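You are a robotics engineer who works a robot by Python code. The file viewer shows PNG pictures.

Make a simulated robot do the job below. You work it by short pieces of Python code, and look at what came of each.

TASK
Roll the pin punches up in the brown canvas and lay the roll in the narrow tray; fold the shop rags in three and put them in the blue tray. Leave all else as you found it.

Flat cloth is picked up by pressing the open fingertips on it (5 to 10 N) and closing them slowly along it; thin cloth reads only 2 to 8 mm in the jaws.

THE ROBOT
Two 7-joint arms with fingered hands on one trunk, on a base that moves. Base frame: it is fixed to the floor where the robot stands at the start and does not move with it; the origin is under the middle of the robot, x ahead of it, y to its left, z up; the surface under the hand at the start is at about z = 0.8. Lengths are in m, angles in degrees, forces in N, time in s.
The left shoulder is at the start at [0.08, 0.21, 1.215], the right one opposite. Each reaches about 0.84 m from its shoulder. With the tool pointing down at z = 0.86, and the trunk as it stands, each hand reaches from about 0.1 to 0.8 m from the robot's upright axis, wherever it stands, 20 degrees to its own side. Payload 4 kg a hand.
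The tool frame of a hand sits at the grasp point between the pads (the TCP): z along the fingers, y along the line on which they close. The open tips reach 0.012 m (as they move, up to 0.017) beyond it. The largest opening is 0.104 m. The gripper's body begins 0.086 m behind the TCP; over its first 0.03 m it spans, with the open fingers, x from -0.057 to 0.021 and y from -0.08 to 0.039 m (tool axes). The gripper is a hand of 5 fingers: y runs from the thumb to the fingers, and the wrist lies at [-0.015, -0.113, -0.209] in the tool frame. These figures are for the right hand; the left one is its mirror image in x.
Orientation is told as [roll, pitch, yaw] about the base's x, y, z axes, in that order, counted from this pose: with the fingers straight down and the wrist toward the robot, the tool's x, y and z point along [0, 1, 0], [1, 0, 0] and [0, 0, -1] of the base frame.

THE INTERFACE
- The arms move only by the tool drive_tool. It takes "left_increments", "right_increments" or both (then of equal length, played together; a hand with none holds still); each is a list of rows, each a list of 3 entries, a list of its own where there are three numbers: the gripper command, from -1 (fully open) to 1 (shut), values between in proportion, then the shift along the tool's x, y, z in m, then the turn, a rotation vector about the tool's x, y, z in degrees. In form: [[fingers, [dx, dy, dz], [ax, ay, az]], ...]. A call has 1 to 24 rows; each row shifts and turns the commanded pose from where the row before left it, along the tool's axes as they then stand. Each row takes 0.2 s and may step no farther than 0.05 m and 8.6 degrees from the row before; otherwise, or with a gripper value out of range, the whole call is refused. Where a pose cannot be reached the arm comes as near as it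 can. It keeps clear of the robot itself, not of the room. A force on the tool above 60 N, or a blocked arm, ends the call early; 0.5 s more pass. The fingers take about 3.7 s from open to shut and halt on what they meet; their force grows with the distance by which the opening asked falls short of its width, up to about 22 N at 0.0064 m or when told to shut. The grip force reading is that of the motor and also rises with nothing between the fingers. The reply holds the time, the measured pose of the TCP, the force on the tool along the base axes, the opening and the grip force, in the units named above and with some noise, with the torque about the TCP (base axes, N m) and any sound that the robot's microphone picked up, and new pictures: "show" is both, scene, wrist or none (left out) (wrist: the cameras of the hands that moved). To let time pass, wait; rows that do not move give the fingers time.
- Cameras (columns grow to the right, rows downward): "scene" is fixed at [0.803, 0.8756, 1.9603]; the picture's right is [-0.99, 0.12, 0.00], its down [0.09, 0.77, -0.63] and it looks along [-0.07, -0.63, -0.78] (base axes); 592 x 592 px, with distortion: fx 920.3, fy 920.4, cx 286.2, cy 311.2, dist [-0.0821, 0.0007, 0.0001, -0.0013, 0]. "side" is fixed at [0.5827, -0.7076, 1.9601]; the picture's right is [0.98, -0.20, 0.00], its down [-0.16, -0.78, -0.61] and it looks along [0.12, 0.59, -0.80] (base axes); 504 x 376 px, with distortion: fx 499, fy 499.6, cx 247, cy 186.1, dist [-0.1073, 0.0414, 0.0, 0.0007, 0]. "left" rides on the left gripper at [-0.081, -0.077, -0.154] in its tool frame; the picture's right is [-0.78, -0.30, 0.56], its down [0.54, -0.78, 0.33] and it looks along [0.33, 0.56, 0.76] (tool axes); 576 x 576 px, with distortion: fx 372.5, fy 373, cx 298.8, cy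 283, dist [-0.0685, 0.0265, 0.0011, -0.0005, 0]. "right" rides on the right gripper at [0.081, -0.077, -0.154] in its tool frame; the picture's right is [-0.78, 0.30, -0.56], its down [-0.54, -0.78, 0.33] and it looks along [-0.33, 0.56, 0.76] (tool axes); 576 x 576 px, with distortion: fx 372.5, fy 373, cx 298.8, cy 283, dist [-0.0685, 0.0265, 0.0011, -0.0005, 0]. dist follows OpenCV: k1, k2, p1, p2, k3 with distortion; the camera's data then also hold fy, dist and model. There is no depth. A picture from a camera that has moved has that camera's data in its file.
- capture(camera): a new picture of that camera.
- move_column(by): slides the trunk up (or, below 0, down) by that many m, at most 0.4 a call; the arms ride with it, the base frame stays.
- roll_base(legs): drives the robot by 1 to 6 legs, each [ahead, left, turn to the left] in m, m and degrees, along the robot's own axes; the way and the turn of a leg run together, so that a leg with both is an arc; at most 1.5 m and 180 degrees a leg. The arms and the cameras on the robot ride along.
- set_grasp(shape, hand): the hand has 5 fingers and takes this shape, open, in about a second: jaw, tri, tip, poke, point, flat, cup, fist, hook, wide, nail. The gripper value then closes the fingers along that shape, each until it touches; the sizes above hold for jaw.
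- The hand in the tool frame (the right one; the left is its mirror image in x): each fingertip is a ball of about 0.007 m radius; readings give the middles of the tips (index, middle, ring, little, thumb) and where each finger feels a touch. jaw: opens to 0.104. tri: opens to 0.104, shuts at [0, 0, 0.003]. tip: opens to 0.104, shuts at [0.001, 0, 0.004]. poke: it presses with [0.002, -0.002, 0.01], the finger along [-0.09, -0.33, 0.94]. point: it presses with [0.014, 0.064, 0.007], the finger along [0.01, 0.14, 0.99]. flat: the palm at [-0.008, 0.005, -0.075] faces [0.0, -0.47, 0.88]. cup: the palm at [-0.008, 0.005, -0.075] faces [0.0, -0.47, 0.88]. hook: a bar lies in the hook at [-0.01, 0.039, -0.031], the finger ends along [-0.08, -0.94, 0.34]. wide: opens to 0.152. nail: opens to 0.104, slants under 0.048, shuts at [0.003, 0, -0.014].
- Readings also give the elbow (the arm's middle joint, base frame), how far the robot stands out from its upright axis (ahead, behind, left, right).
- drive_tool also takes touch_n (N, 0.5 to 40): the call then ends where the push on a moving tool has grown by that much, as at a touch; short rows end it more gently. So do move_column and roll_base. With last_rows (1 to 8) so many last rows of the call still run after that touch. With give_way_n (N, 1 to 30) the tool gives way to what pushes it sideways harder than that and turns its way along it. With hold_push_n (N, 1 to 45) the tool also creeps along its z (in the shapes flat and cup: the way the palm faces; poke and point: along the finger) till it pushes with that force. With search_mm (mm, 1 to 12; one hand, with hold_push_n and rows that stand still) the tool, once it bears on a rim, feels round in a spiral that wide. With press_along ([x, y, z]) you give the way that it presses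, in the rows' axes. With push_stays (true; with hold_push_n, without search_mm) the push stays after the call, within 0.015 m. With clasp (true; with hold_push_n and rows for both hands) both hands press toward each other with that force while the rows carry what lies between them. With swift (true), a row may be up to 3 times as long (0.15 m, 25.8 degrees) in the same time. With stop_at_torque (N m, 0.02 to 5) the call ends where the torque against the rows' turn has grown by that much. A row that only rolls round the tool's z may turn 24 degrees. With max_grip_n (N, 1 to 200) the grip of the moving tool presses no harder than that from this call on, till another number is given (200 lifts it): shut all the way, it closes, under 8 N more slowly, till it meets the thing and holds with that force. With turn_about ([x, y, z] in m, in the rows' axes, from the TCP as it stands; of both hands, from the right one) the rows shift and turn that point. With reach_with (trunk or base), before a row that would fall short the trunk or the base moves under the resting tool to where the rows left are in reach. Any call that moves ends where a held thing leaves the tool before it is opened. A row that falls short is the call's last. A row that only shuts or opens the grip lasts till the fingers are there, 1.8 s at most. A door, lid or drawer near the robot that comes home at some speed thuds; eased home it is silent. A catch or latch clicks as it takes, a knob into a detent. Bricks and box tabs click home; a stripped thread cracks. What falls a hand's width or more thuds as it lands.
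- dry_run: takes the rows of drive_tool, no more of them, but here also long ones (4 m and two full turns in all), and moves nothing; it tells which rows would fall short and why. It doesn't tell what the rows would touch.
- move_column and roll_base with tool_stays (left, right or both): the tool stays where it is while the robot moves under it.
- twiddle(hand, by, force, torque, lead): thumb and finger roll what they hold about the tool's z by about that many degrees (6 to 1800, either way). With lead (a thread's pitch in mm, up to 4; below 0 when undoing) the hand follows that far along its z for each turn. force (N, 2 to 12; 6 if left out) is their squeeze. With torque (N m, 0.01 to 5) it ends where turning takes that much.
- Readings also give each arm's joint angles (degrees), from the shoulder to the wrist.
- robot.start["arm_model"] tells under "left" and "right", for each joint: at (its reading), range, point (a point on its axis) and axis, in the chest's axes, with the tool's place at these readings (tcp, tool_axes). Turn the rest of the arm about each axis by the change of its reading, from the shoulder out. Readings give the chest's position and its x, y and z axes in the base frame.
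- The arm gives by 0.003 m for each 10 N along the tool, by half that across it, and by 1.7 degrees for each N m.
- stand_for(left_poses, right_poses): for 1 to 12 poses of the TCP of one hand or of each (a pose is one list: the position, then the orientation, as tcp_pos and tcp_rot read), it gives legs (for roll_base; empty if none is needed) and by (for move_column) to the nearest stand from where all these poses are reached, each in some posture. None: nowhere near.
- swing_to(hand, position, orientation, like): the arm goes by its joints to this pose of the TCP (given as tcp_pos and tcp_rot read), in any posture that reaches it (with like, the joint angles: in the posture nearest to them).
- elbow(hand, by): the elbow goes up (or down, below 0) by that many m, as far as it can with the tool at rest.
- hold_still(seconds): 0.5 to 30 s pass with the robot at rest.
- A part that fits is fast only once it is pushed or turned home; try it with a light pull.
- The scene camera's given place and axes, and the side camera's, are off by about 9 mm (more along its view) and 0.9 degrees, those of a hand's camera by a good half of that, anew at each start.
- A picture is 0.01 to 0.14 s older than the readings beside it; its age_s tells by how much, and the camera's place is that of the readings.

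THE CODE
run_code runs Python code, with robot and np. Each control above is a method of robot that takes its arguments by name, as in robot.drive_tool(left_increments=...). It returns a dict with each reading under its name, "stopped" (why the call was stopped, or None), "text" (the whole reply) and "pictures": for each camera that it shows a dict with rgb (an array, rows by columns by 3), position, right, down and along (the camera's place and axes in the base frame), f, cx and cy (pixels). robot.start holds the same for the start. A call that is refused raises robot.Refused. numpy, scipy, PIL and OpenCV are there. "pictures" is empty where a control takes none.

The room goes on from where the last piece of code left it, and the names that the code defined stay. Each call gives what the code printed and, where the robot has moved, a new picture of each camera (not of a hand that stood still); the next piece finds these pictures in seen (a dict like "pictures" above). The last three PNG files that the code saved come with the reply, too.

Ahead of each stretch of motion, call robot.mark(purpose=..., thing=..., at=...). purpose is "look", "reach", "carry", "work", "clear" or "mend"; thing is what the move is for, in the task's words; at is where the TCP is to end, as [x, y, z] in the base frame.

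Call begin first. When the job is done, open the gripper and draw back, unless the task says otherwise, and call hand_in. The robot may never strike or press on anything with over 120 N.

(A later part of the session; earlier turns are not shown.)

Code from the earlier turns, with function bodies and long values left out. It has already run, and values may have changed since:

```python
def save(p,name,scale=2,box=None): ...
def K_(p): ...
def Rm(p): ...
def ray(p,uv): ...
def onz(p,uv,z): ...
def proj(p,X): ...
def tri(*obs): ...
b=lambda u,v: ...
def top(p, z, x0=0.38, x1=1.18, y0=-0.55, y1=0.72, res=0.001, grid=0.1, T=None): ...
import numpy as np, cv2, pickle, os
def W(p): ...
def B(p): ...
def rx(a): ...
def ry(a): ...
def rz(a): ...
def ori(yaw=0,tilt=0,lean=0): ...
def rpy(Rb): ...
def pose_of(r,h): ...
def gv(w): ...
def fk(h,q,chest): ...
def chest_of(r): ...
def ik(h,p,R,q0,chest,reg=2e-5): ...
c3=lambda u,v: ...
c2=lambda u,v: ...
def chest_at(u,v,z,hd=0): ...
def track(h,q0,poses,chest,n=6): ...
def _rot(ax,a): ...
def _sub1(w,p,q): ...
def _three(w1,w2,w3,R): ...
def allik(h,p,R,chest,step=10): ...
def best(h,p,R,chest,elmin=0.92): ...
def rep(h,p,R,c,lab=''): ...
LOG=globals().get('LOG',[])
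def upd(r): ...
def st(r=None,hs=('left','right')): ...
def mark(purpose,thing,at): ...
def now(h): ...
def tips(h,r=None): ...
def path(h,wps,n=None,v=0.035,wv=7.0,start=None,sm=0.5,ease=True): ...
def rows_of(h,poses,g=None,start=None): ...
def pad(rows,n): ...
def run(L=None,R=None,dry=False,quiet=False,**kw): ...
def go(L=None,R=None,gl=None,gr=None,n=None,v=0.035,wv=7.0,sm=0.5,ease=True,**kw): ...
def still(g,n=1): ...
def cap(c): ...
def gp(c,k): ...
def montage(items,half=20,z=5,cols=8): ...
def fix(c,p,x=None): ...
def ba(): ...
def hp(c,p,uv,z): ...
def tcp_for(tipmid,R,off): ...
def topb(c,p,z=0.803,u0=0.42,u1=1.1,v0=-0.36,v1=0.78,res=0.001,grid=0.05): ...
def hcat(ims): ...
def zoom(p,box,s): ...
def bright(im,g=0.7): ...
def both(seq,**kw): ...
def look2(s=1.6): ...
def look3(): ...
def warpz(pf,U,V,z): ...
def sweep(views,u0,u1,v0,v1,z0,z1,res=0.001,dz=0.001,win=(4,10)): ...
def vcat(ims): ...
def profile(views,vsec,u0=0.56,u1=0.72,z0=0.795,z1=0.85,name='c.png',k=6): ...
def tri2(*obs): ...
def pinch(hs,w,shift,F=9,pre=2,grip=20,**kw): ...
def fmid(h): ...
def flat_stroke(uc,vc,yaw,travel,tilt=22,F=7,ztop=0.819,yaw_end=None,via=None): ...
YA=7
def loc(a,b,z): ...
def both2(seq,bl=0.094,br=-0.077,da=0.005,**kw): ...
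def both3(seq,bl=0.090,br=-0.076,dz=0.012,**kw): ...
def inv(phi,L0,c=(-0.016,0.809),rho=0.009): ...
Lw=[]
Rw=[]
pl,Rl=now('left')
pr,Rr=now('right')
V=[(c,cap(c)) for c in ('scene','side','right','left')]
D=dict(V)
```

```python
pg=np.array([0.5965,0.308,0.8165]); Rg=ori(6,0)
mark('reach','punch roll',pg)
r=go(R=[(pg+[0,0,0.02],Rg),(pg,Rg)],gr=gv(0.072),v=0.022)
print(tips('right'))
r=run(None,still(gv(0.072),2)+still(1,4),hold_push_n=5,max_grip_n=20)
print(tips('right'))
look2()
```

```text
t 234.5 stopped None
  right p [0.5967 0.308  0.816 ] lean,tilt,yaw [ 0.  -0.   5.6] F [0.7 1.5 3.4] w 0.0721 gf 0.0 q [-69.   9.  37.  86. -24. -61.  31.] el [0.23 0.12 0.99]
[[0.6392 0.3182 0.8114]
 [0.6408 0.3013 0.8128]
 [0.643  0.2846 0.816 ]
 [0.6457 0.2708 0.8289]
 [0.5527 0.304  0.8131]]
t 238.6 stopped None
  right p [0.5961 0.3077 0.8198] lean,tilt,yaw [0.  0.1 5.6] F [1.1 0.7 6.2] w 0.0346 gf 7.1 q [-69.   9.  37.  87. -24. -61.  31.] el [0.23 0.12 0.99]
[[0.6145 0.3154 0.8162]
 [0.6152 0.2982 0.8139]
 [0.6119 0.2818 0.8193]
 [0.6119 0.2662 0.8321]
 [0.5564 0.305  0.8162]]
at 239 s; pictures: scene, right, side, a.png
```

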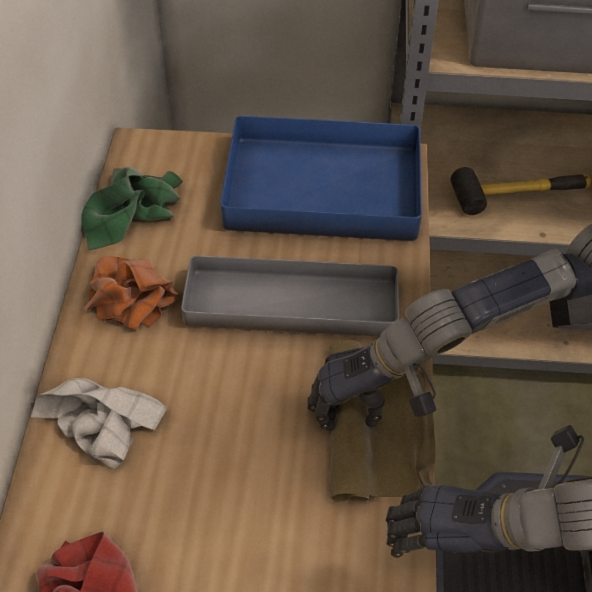

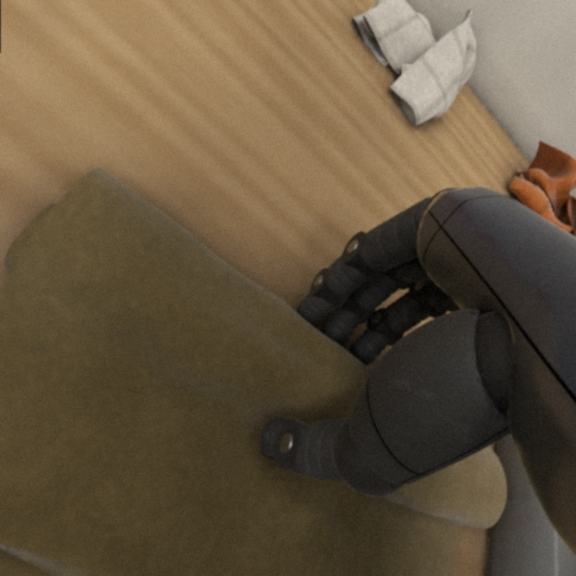

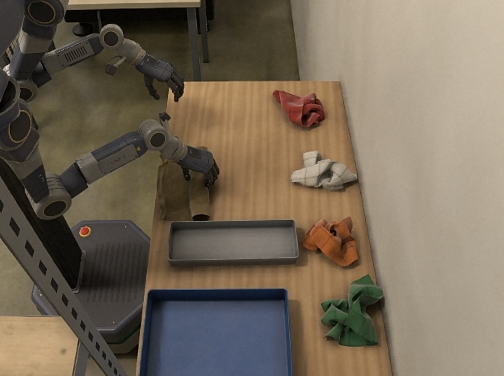

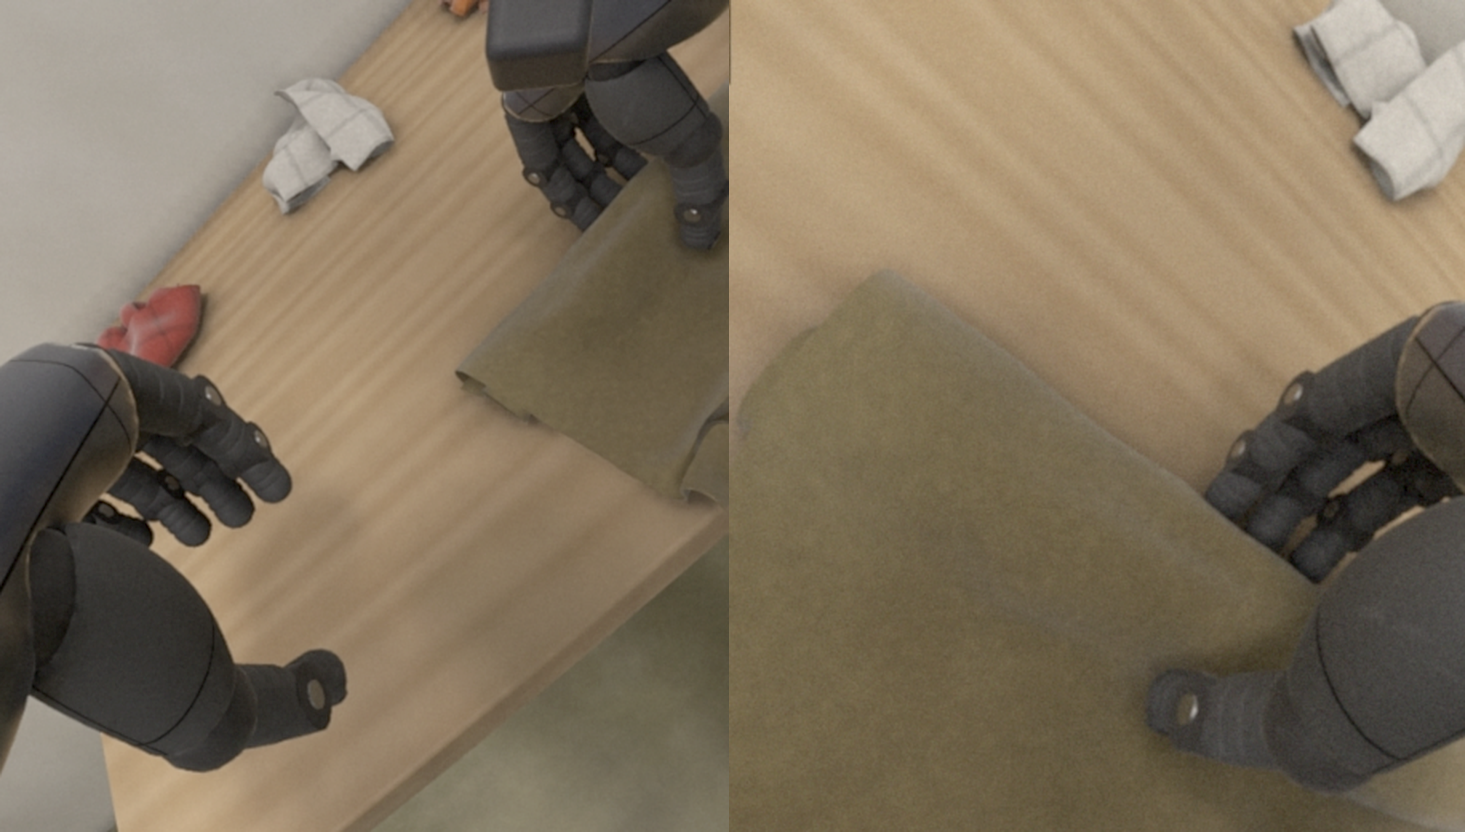

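```python
print(r['text'])
V=[(c,cap(c)) for c in ('scene','side','right','left')];D=dict(V)
hcat([bright(zoom(D['left'],(380,20,576,300),3.5)),bright(zoom(D['side'],(150,130,240,230),9))]).save('a.png')
hcat([bright(topb(c,D[c],0.815,0.50,0.68,0.13,0.47,0.0005,0.02)) for c in ('scene','right')]).save('b.png')
profile([V[0],V[2],V[3]],[0.335,0.37],u0=0.50,u1=0.66)
```

```text
time_s: 238.6
left_tcp_pos: [0.5777, 0.4325, 0.9292]
left_tcp_rot: [-0.1, -10.2, -25.6]
left_wrist_force: [-0.5, -0.7, 1.7]
left_mean force: [-0.48, -0.63, 1.66]
left_ft_torque: [0.12, -0.04, 0.14]
left_gripper_width: 0.0491
left_finger_force: 0.1
left_shape: jaw
left_fingertips: [[-0.0062, 0.0324, 0.0041], [0.0111, 0.0315, 0.0043], [0.0285, 0.0335, -0.0005], [0.0431, 0.0352, -0.0119], [-0.0006, -0.0337, 0.0027]]
left_joint angles: [1.6, -27.5, 21.0, 129.1, 36.7, -63.7, -36.8]
left_elbow: [0.164, 0.474, 1.029]
right_tcp_pos: [0.6422, 0.1939, 0.8198]
right_tcp_rot: [0.0, -0.1, -4.9]
right_wrist_force: [1.2, 0.5, 6.2]
right_mean force: [1.66, 1.19, 5.31]
right_ft_torque: [0.1, 0.21, -0.13]
right_gripper_width: 0.0346
right_finger_force: 7.1
right_shape: jaw
right_fingertips: [[0.0059, 0.019, 0.0036], [-0.0113, 0.0181, 0.0059], [-0.0273, 0.0132, 0.0005], [-0.0428, 0.0117, -0.0123], [0.0012, -0.0398, 0.0035]]
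right_joint angles: [-69.3, 9.2, 37.0, 86.8, -23.6, -61.3, 30.8]
right_elbow: [0.25, 0.079, 0.988]
right joints allow a turn about the tool's z of: [140.0, -190.0]
trunk travel left (down, up): [-0.661, 0.179]
robot x, y, heading: [0.2049, 0.2647, -10.5]
stands out: [0.5, 0.27, 0.34, 0.29]
chest position: [0.2032, 0.2661, 1.2861]
chest axes: [[0.9839, -0.1785, -0.0006], [0.1785, 0.9839, -0.0005], [0.0007, 0.0004, 1.0]]
at 239 s; pictures: a.png, b.png, c.png
```

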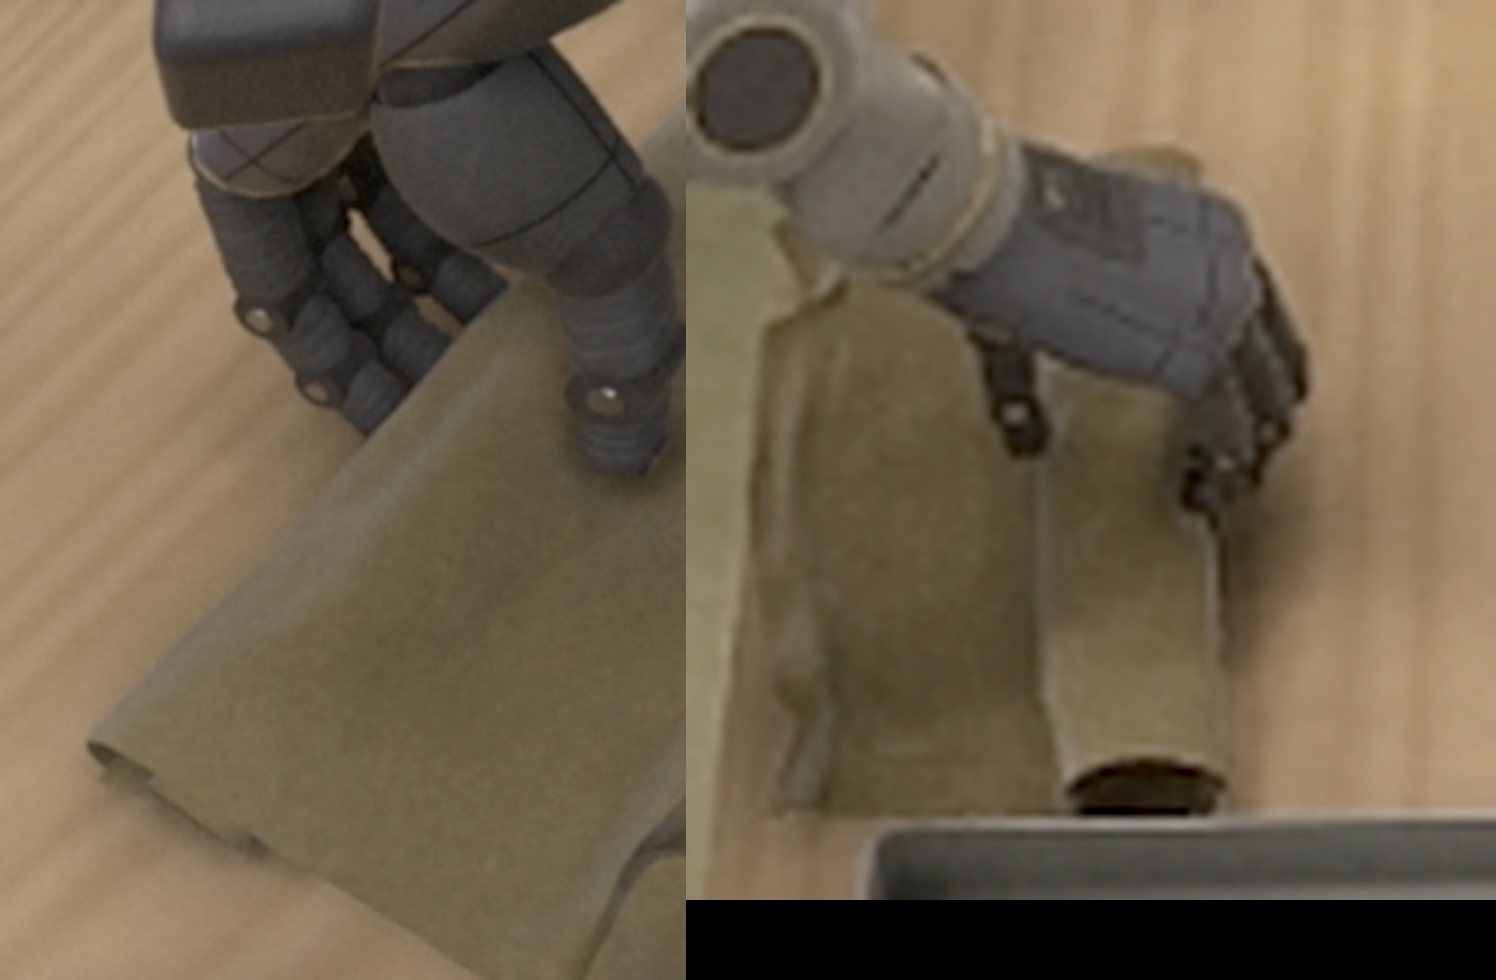

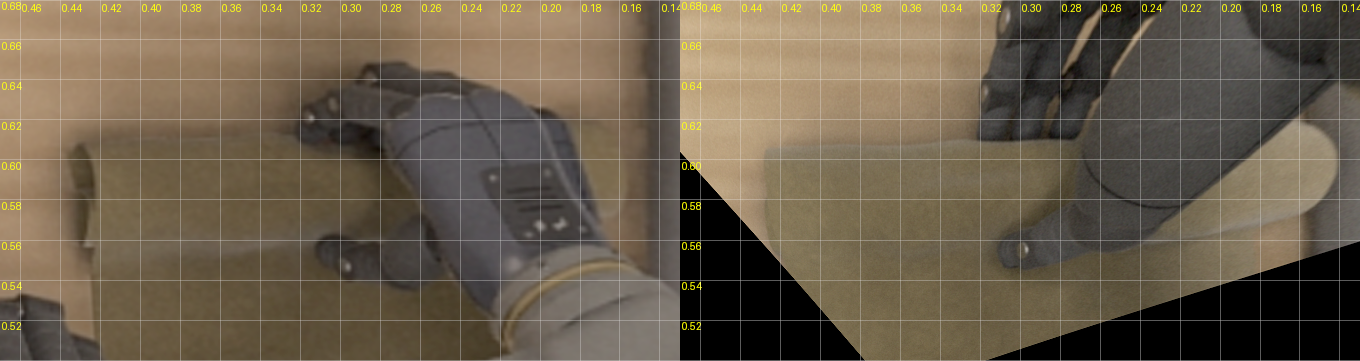

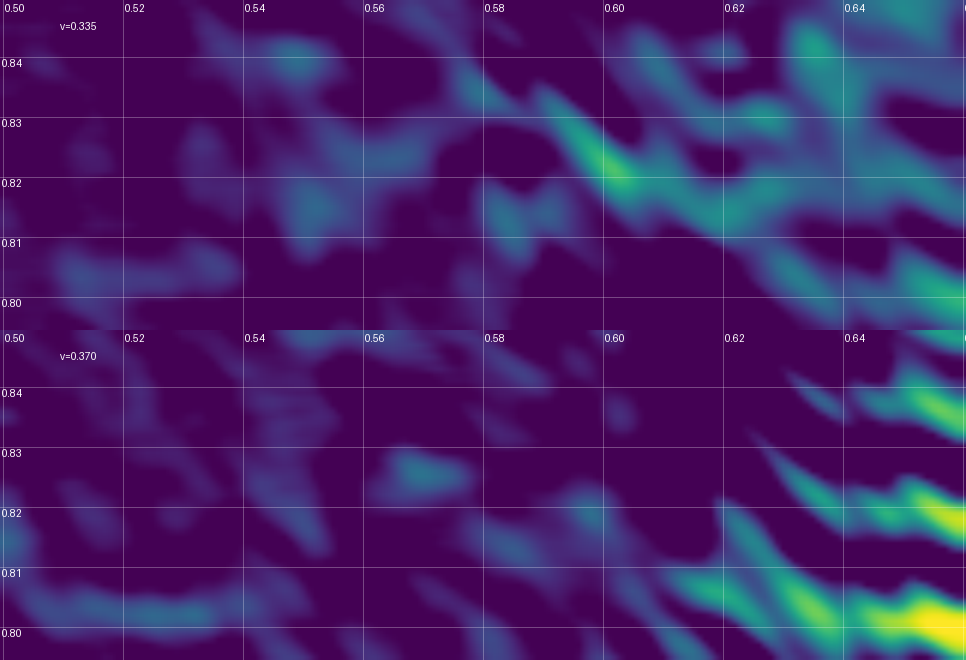

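```python
pg=np.array([0.582,0.306,0.8132]); Rg=ori(4.5,0)
mark('mend','punch roll',pg)
p,R=now('right')
r=run(None,[[gv(0.088),[0,0,-0.002],[0,0,0]],[gv(0.088),[0,0,0],[0,0,0]]],quiet=True)
r=go(R=[(pg+[0,0,0.009],Rg),(pg,Rg)],n=4)
print(tips('right'))
r=run(None,still(1,3),max_grip_n=22)
print(tips('right'))
look2()
```

```text
t 240.9 stopped None
  right p [0.5818 0.3063 0.8134] lean,tilt,yaw [ 0.  -0.   4.8] F [ 2.  -0.9  1. ] w 0.0872 gf 0.1 q [-71.   6.  36.  88. -24. -62.  36.] el [0.23 0.11 0.99]
[[0.6321 0.317  0.8098]
 [0.634  0.2988 0.8089]
 [0.6361 0.2835 0.8132]
 [0.6357 0.2674 0.8301]
 [0.5301 0.302  0.8097]]
t 245.0 stopped None
  right p [0.5826 0.3067 0.8193] lean,tilt,yaw [0.1 0.2 4.7] F [ 3.5 -1.  11.5] w 0.0289 gf 4.8 q [-71.   7.  36.  89. -24. -62.  35.] el [0.23 0.11 0.99]
  > right_touch: [[0.0068, 0.0112, 0.0064], [-0.0116, 0.0096, 0.0069], -, -, -]
[[0.5979 0.3137 0.814 ]
 [0.5969 0.2972 0.8149]
 [0.5969 0.2794 0.8192]
 [0.5937 0.2646 0.8317]
 [0.5405 0.3046 0.8163]]
at 245 s; pictures: scene, right, side, a.png
```

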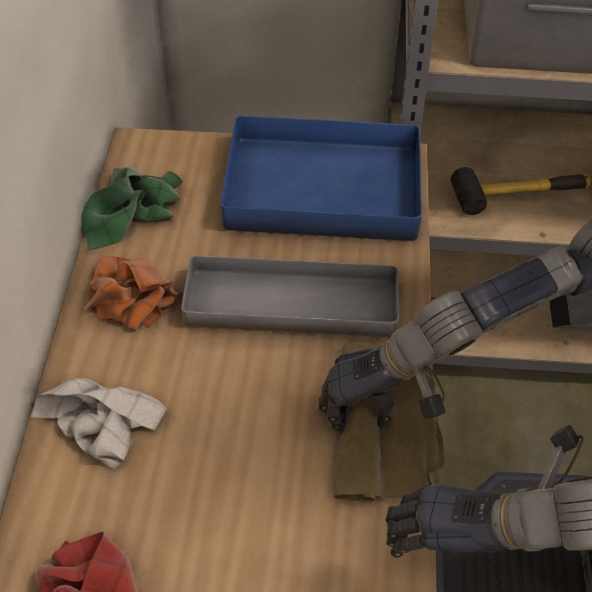

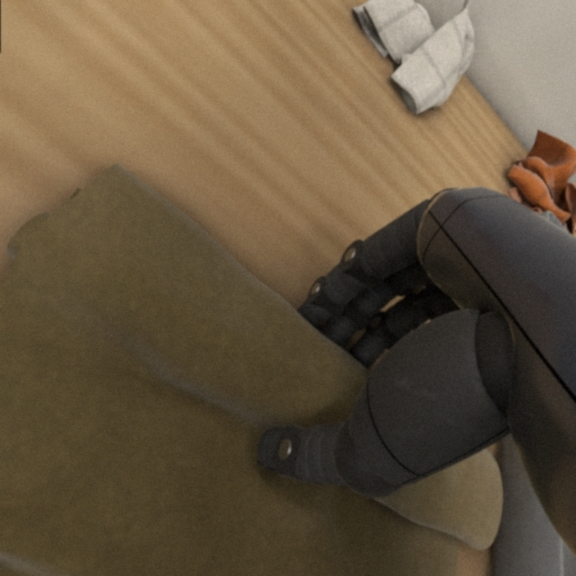

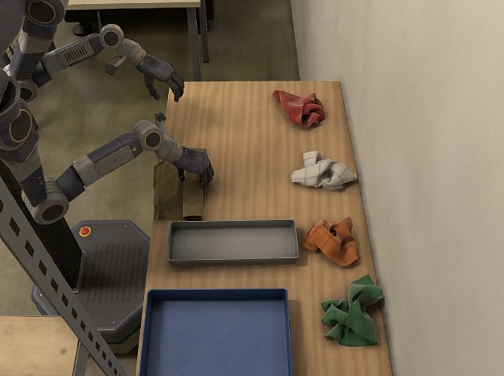

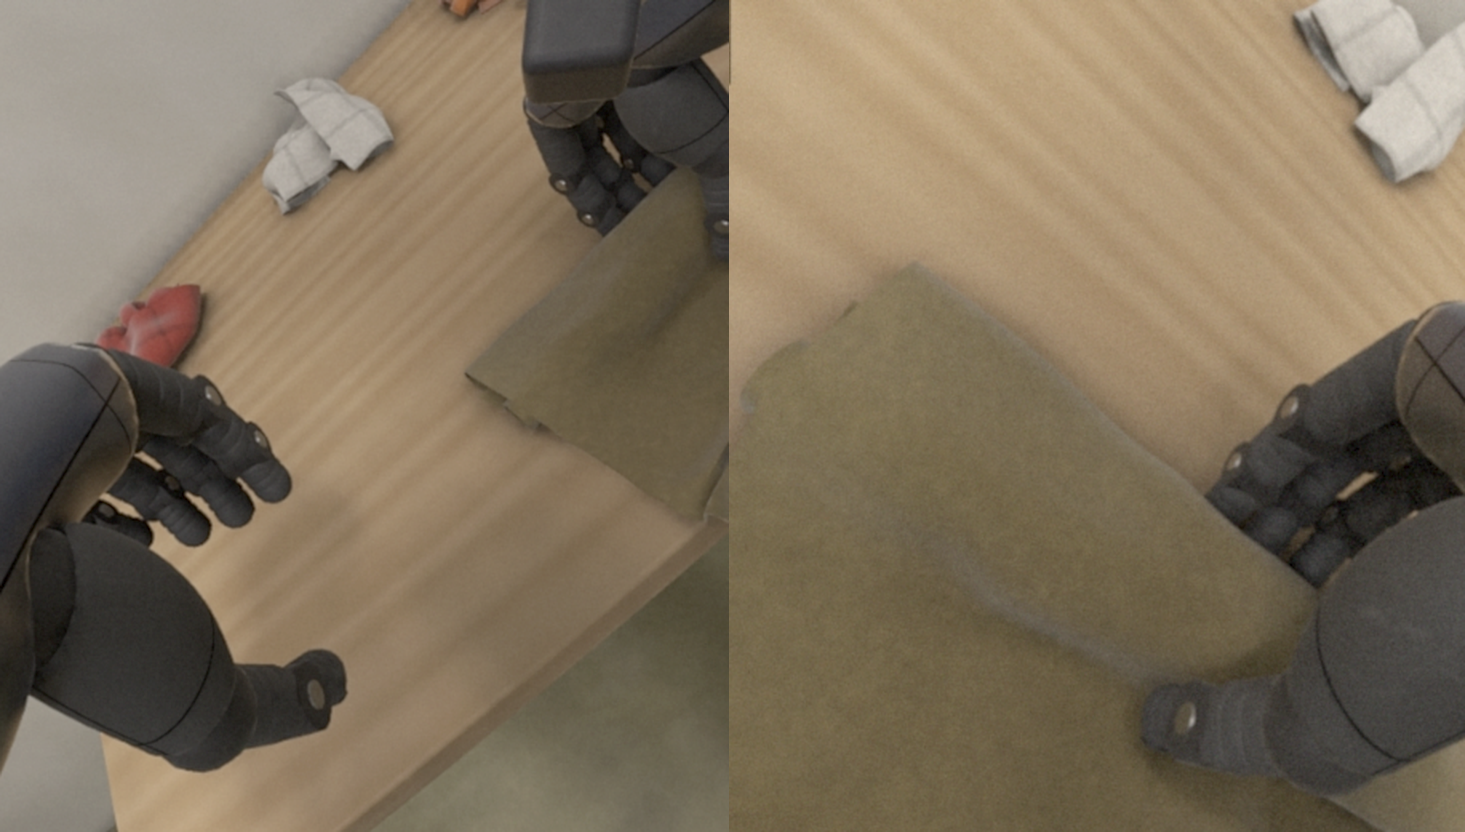

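```python
print('\n'.join(l for l in r['text'].split('\n') if l.startswith('right') or not l.startswith('left')))
V=[(c,cap(c)) for c in ('scene','side','right','left')];D=dict(V)
hcat([bright(zoom(D['left'],(380,20,576,300),3.5)),bright(zoom(D['side'],(150,130,240,230),9))]).save('a.png')
hcat([bright(zoom(D['scene'],(300,330,460,510),5)),bright(zoom(D['right'],(150,230,520,576),2.4))]).save('b.png')
profile([V[0],V[2],V[3]],[0.335,0.37],u0=0.48,u1=0.64)
for k in LOG[-4:]: print(type(k), (k['text'][:0] if isinstance(k,dict) and 'text' in k else str(k)[:200]))
```

```text
time_s: 245.0
right_tcp_pos: [0.6287, 0.1954, 0.8193]
right_tcp_rot: [0.1, -0.2, -5.8]
right_wrist_force: [3.3, -1.6, 11.5]
right_mean force: [2.79, -1.36, 3.56]
right_ft_torque: [0.15, 0.27, -0.14]
right_gripper_width: 0.0289
right_finger_force: 4.8
right_shape: jaw
right_fingertips: [[0.0057, 0.0158, 0.0054], [-0.0107, 0.0135, 0.0044], [-0.0284, 0.012, 0.0001], [-0.0428, 0.0077, -0.0124], [0.0013, -0.0421, 0.0029]]
right_touch: [[0.0068, 0.0112, 0.0064], [-0.0116, 0.0096, 0.0069], -, -, -]
right_joint angles: [-71.1, 6.8, 35.8, 88.7, -24.2, -62.5, 35.0]
right_elbow: [0.243, 0.067, 0.986]
right joints allow a turn about the tool's z of: [150.0, -200.0]
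trunk travel left (down, up): [-0.661, 0.179]
robot x, y, heading: [0.2049, 0.2647, -10.5]
stands out: [0.49, 0.27, 0.34, 0.29]
chest position: [0.2027, 0.2659, 1.2862]
chest axes: [[0.9839, -0.1786, -0.0003], [0.1786, 0.9839, -0.0003], [0.0003, 0.0002, 1.0]]
<class 'dict'> 
<class 'dict'> 
<class 'dict'> 
<class 'dict'>
at 245 s; pictures: a.png, b.png, c.png
```

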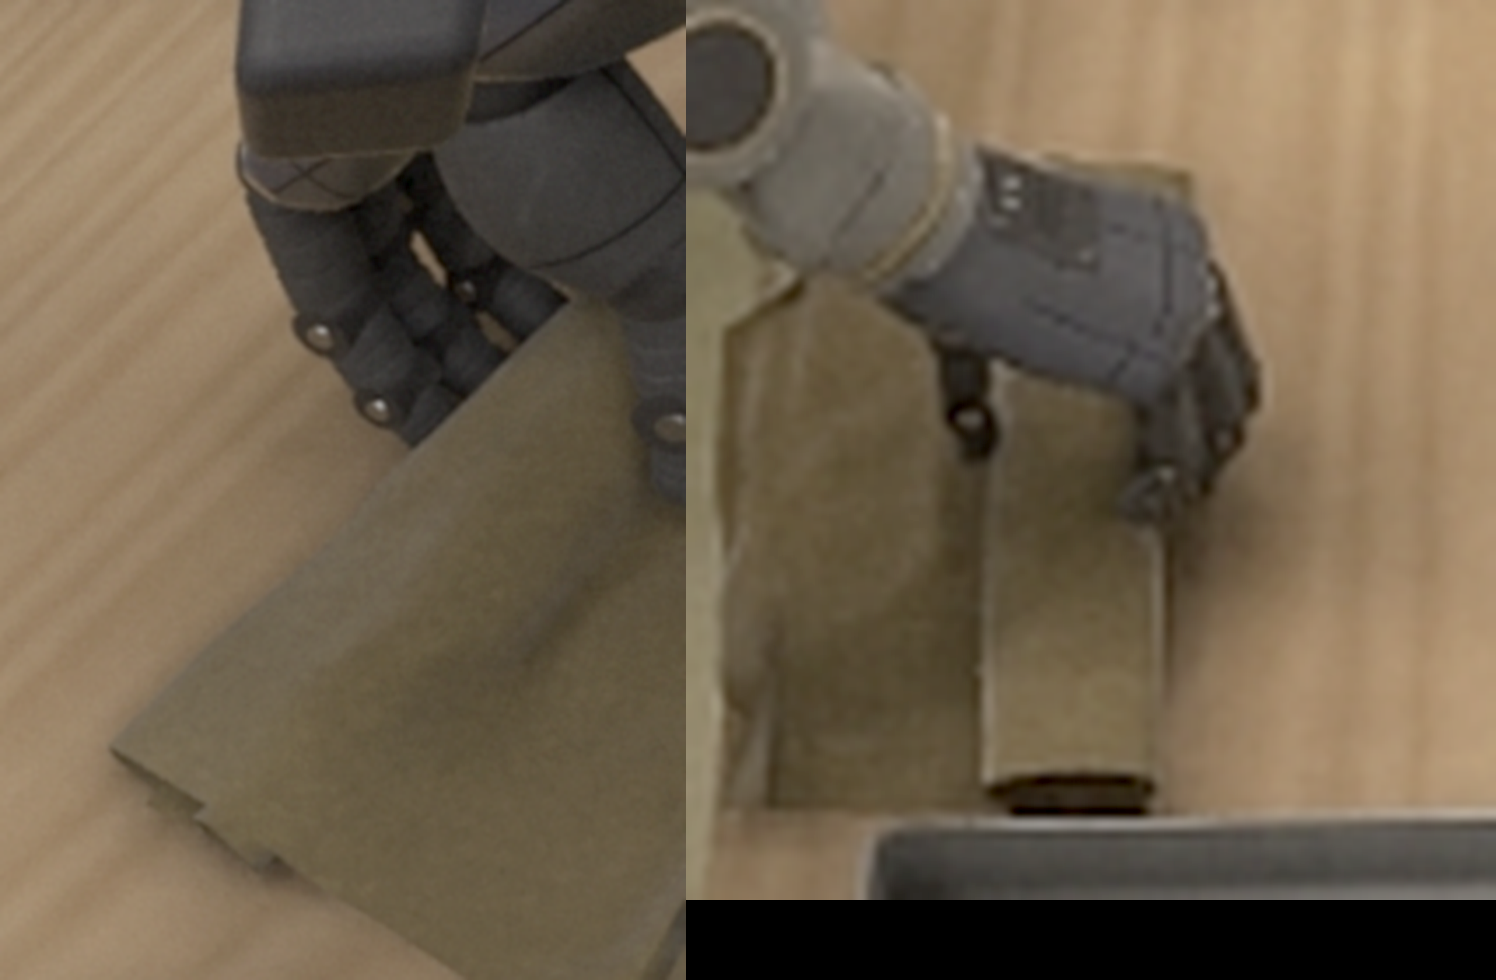

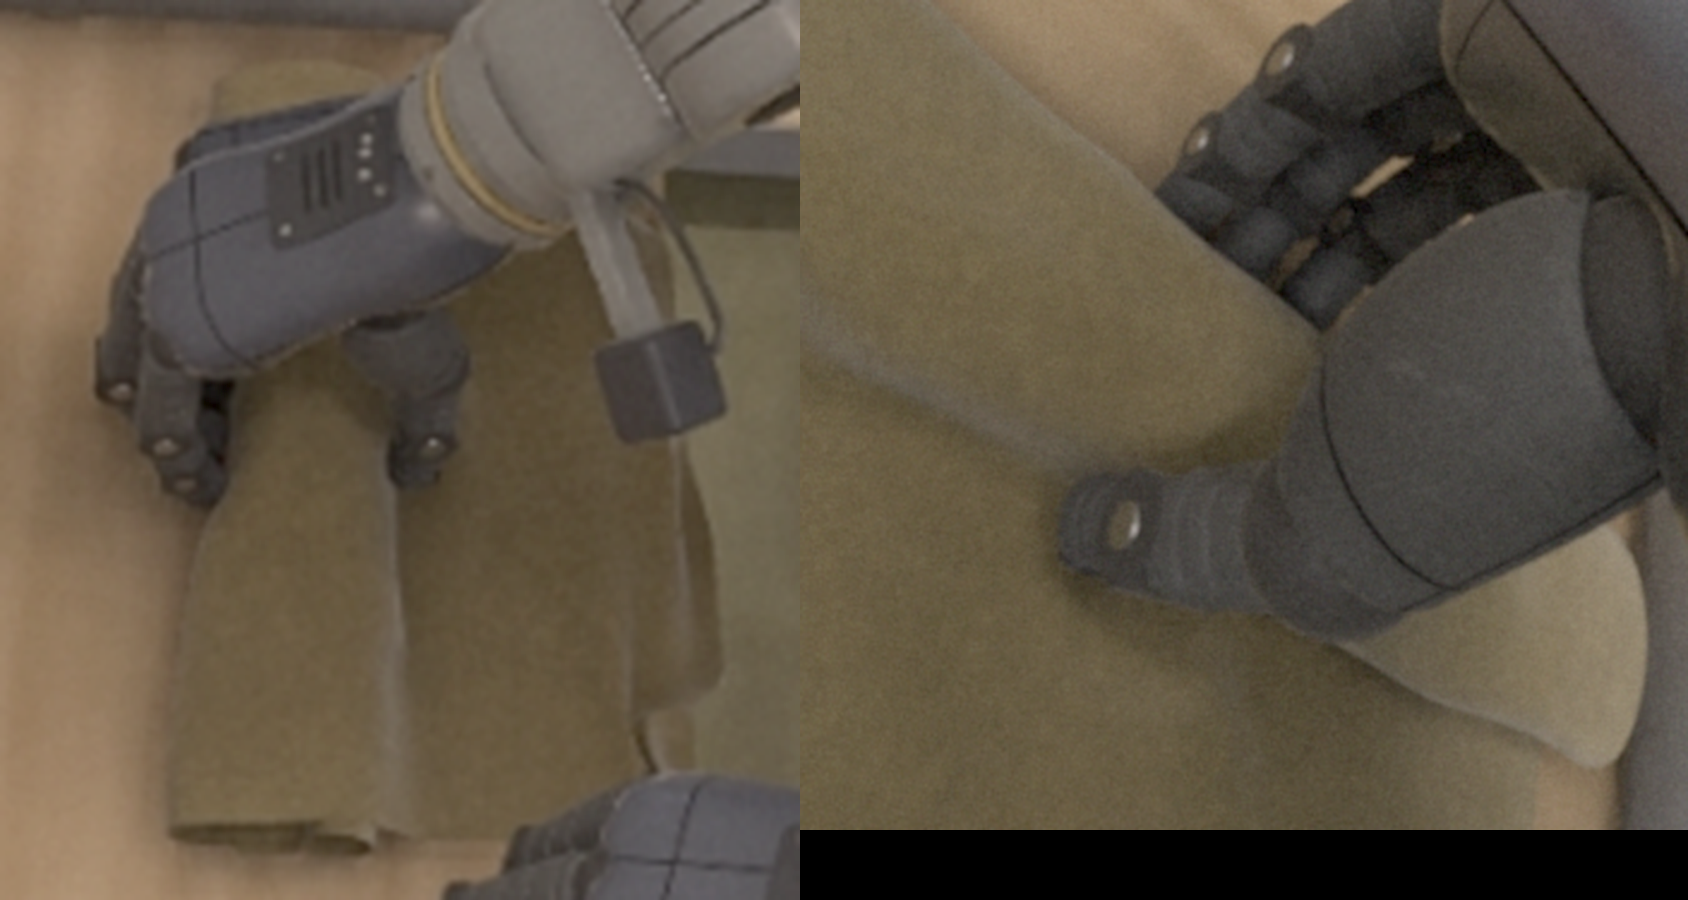

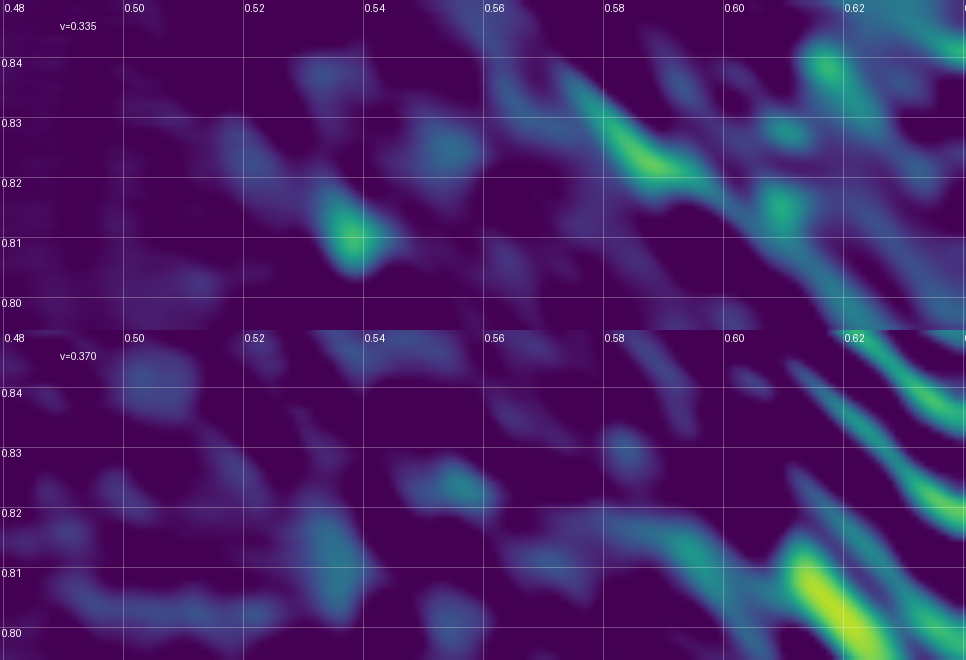

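```python
mark('mend','punch roll',[0.575,0.306,0.812])
p,R=now('right')
r=run(None,[[gv(0.052),[0,-0.007,0],[0,0,0]],[gv(0.052),[0,-0.006,0],[0,0,0]]]+still(gv(0.052),4),hold_push_n=11)
print(tips('right'),r['right_ft_torque'] if 'right_ft_torque' in r else '')
look2()
```

```text
t 247.0 stopped None
  right p [0.569  0.3056 0.8121] lean,tilt,yaw [0.1 0.2 4.8] F [ 1.9 -1.2  9.8] w 0.0527 gf 0.1 q [-73.   4.  34.  90. -24. -62.  39.] el [0.22 0.1  0.99]
  > right_touch: [[0.0102, 0.0347, 0.0121], [-0.0079, 0.0319, 0.0122], -, -, [0.002, -0.039, 0.0118]]
[[0.601  0.3145 0.8081]
 [0.6025 0.2972 0.8081]
 [0.6054 0.281  0.8123]
 [0.6074 0.2656 0.824 ]
 [0.5351 0.3027 0.8088]] [0.3, 0.56, 0.1]
at 247 s; pictures: scene, right, side, a.png
```

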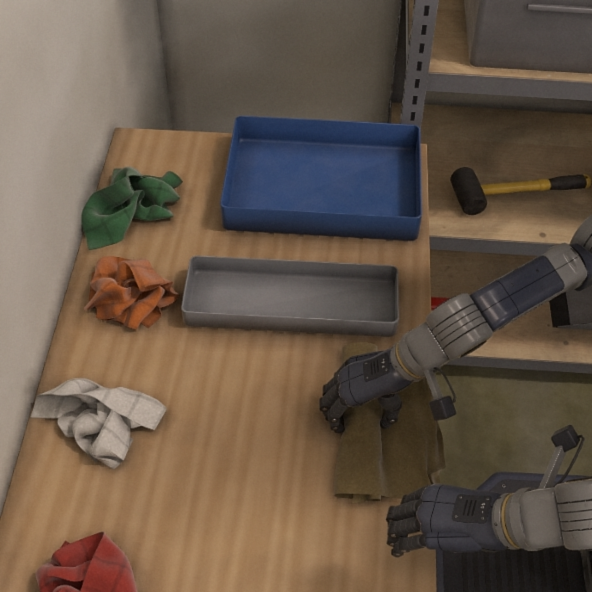

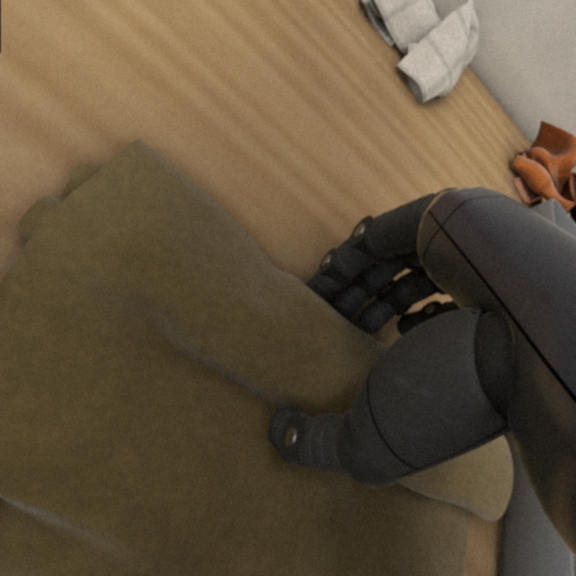

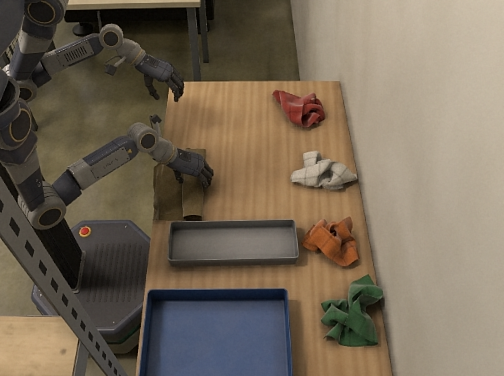

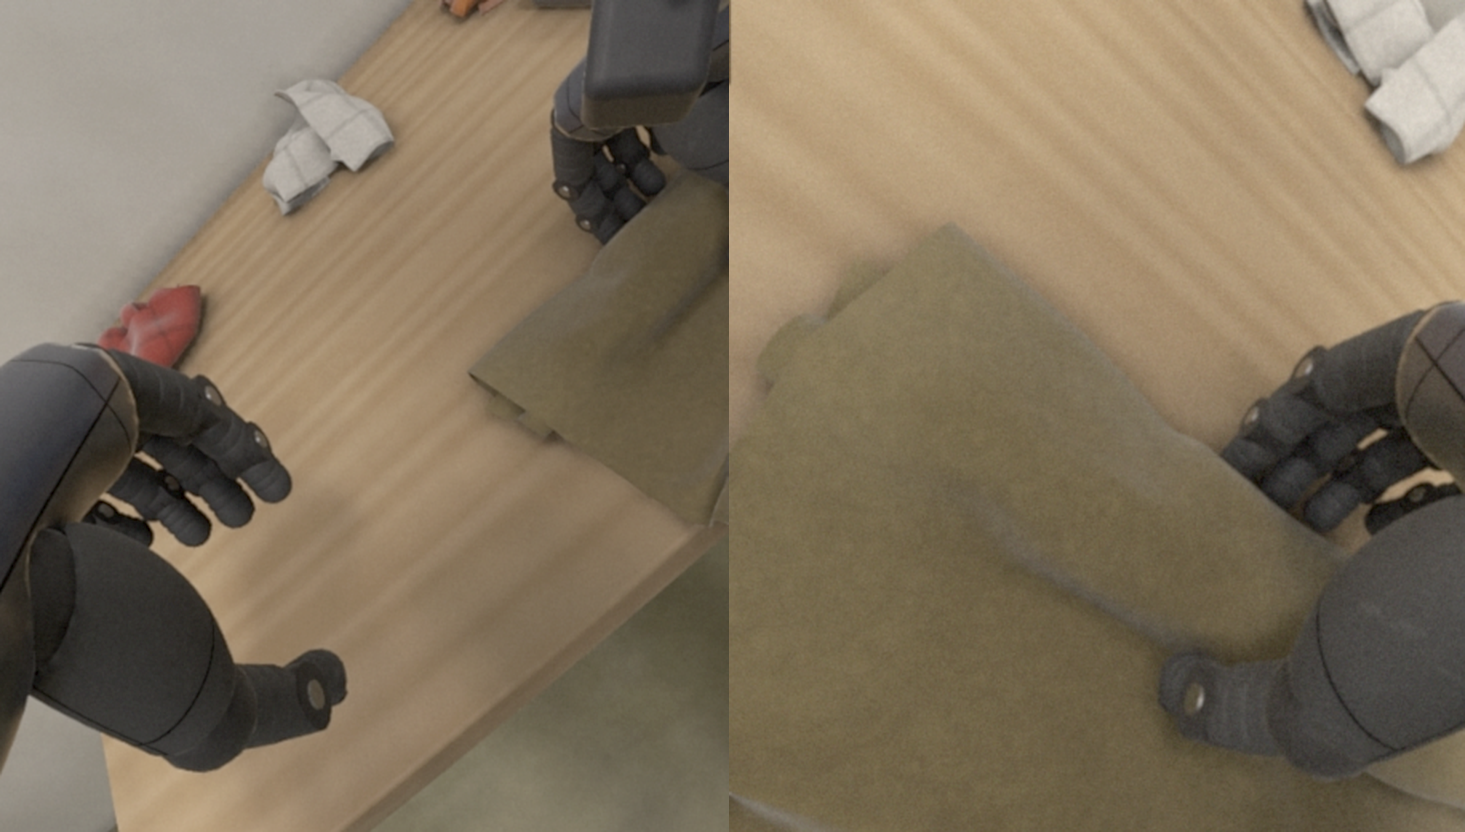

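```python
r=run(None,still(1,3),hold_push_n=12,max_grip_n=22)
print(tips('right'),r['right_ft_torque'])
look2()
```

```text
t 250.5 stopped None
  right p [0.5717 0.3056 0.8132] lean,tilt,yaw [0.2 1.1 4.5] F [ 7.5 -1.1 12.1] w 0.0278 gf 22.0 q [-73.   4.  34.  90. -25. -62.  40.] el [0.22 0.09 0.99]
  > right_touch: [[0.0113, 0.0204, 0.0129], [-0.0097, 0.0123, 0.0063], -, -, [0.0003, -0.0321, 0.001]]
[[0.5907 0.3145 0.8082]
 [0.5886 0.2971 0.8077]
 [0.59   0.2793 0.8118]
 [0.583  0.2632 0.8253]
 [0.533  0.304  0.8096]] [0.19, 0.38, -0.03]
at 251 s; pictures: scene, right, side, a.png
```

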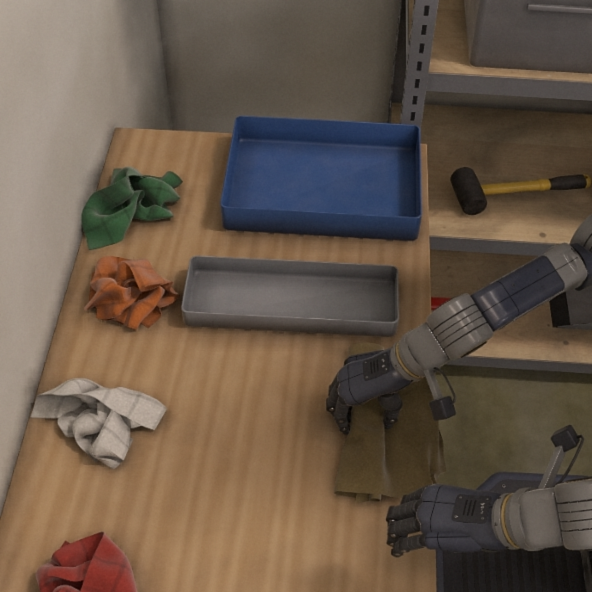

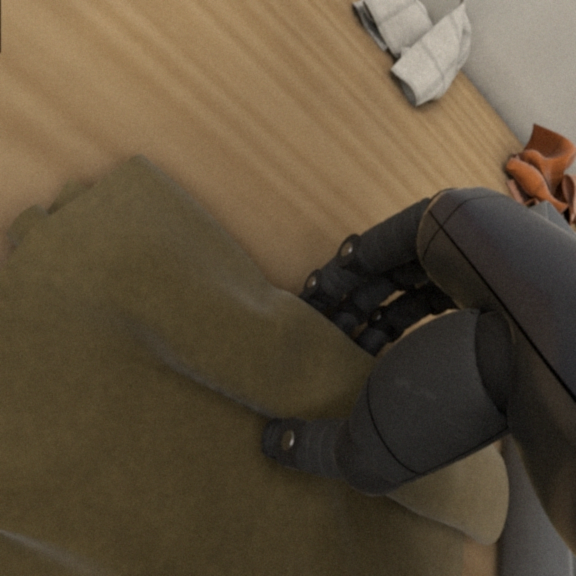

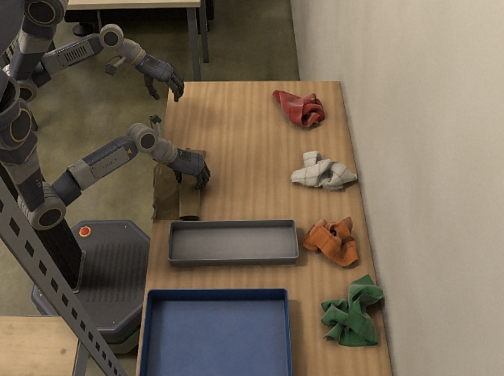

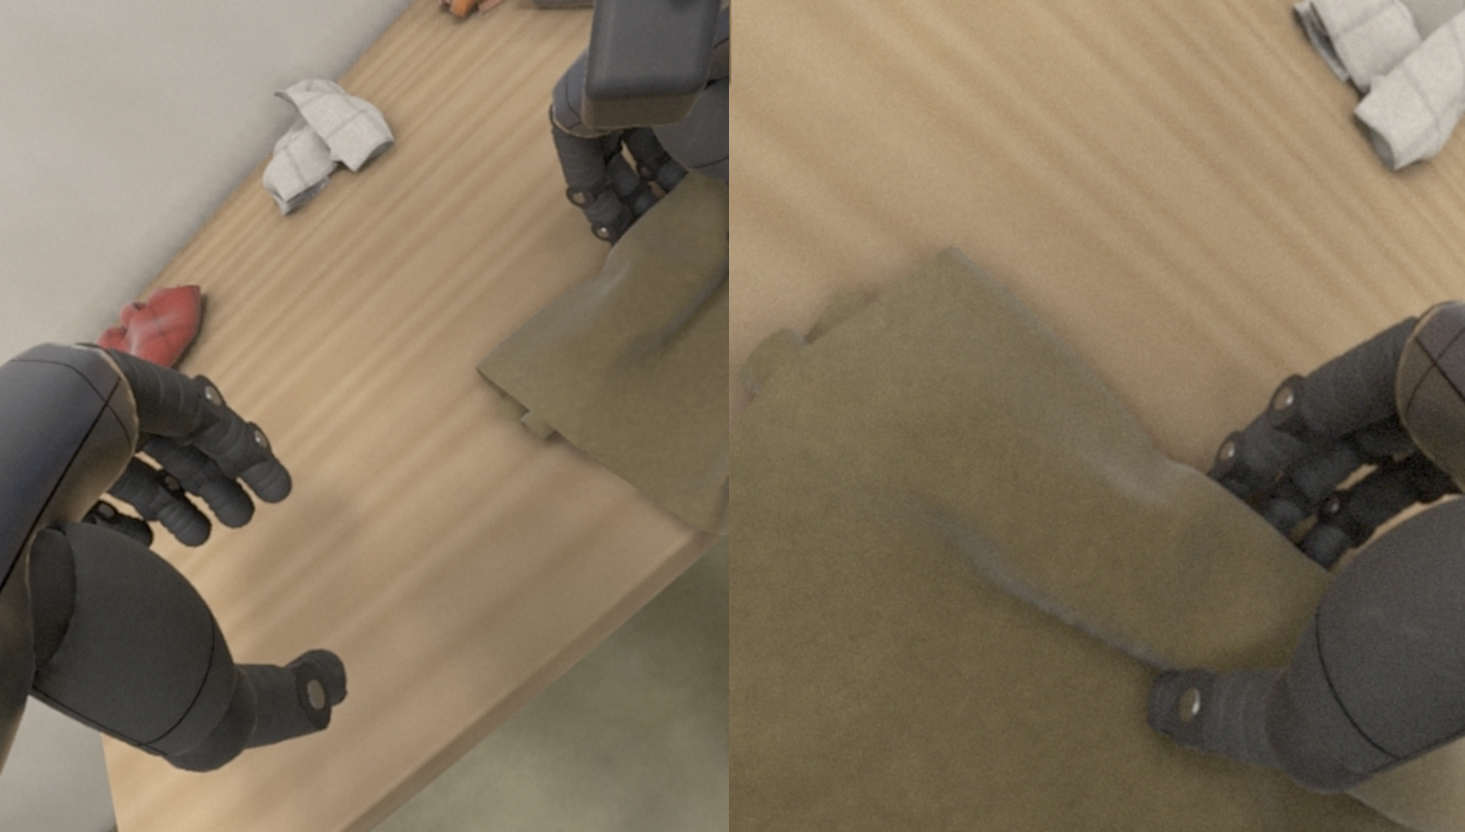

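```python
p,R=now('right')
mark('work','brown canvas',p+[0,0,0.022])
r=go(R=[(p+[0,0,0.022],R)],n=4)
print(tips('right'),r['right_ft_torque'])
look2(); look3()
```

```text
t 252.2 stopped None
  right p [0.5696 0.3047 0.8282] lean,tilt,yaw [0.  0.2 4.4] F [ 3.   1.2 -5.9] w 0.0219 gf 22.2 q [-72.   4.  34.  92. -24. -65.  38.] el [0.22 0.1  0.99]
  > right_touch: [[0.0091, 0.0131, 0.0073], [-0.0112, 0.0118, 0.0062], [-0.0269, 0.0095, 0.0016], -, [0.0001, -0.0334, 0.0003]]
[[0.5873 0.3142 0.8226]
 [0.5859 0.2965 0.8221]
 [0.5876 0.2779 0.8285]
 [0.5777 0.2621 0.8402]
 [0.5299 0.3021 0.8249]] [-0.02, 0.36, -0.14]
at 253 s; pictures: scene, right, side, a.png, b.png
```

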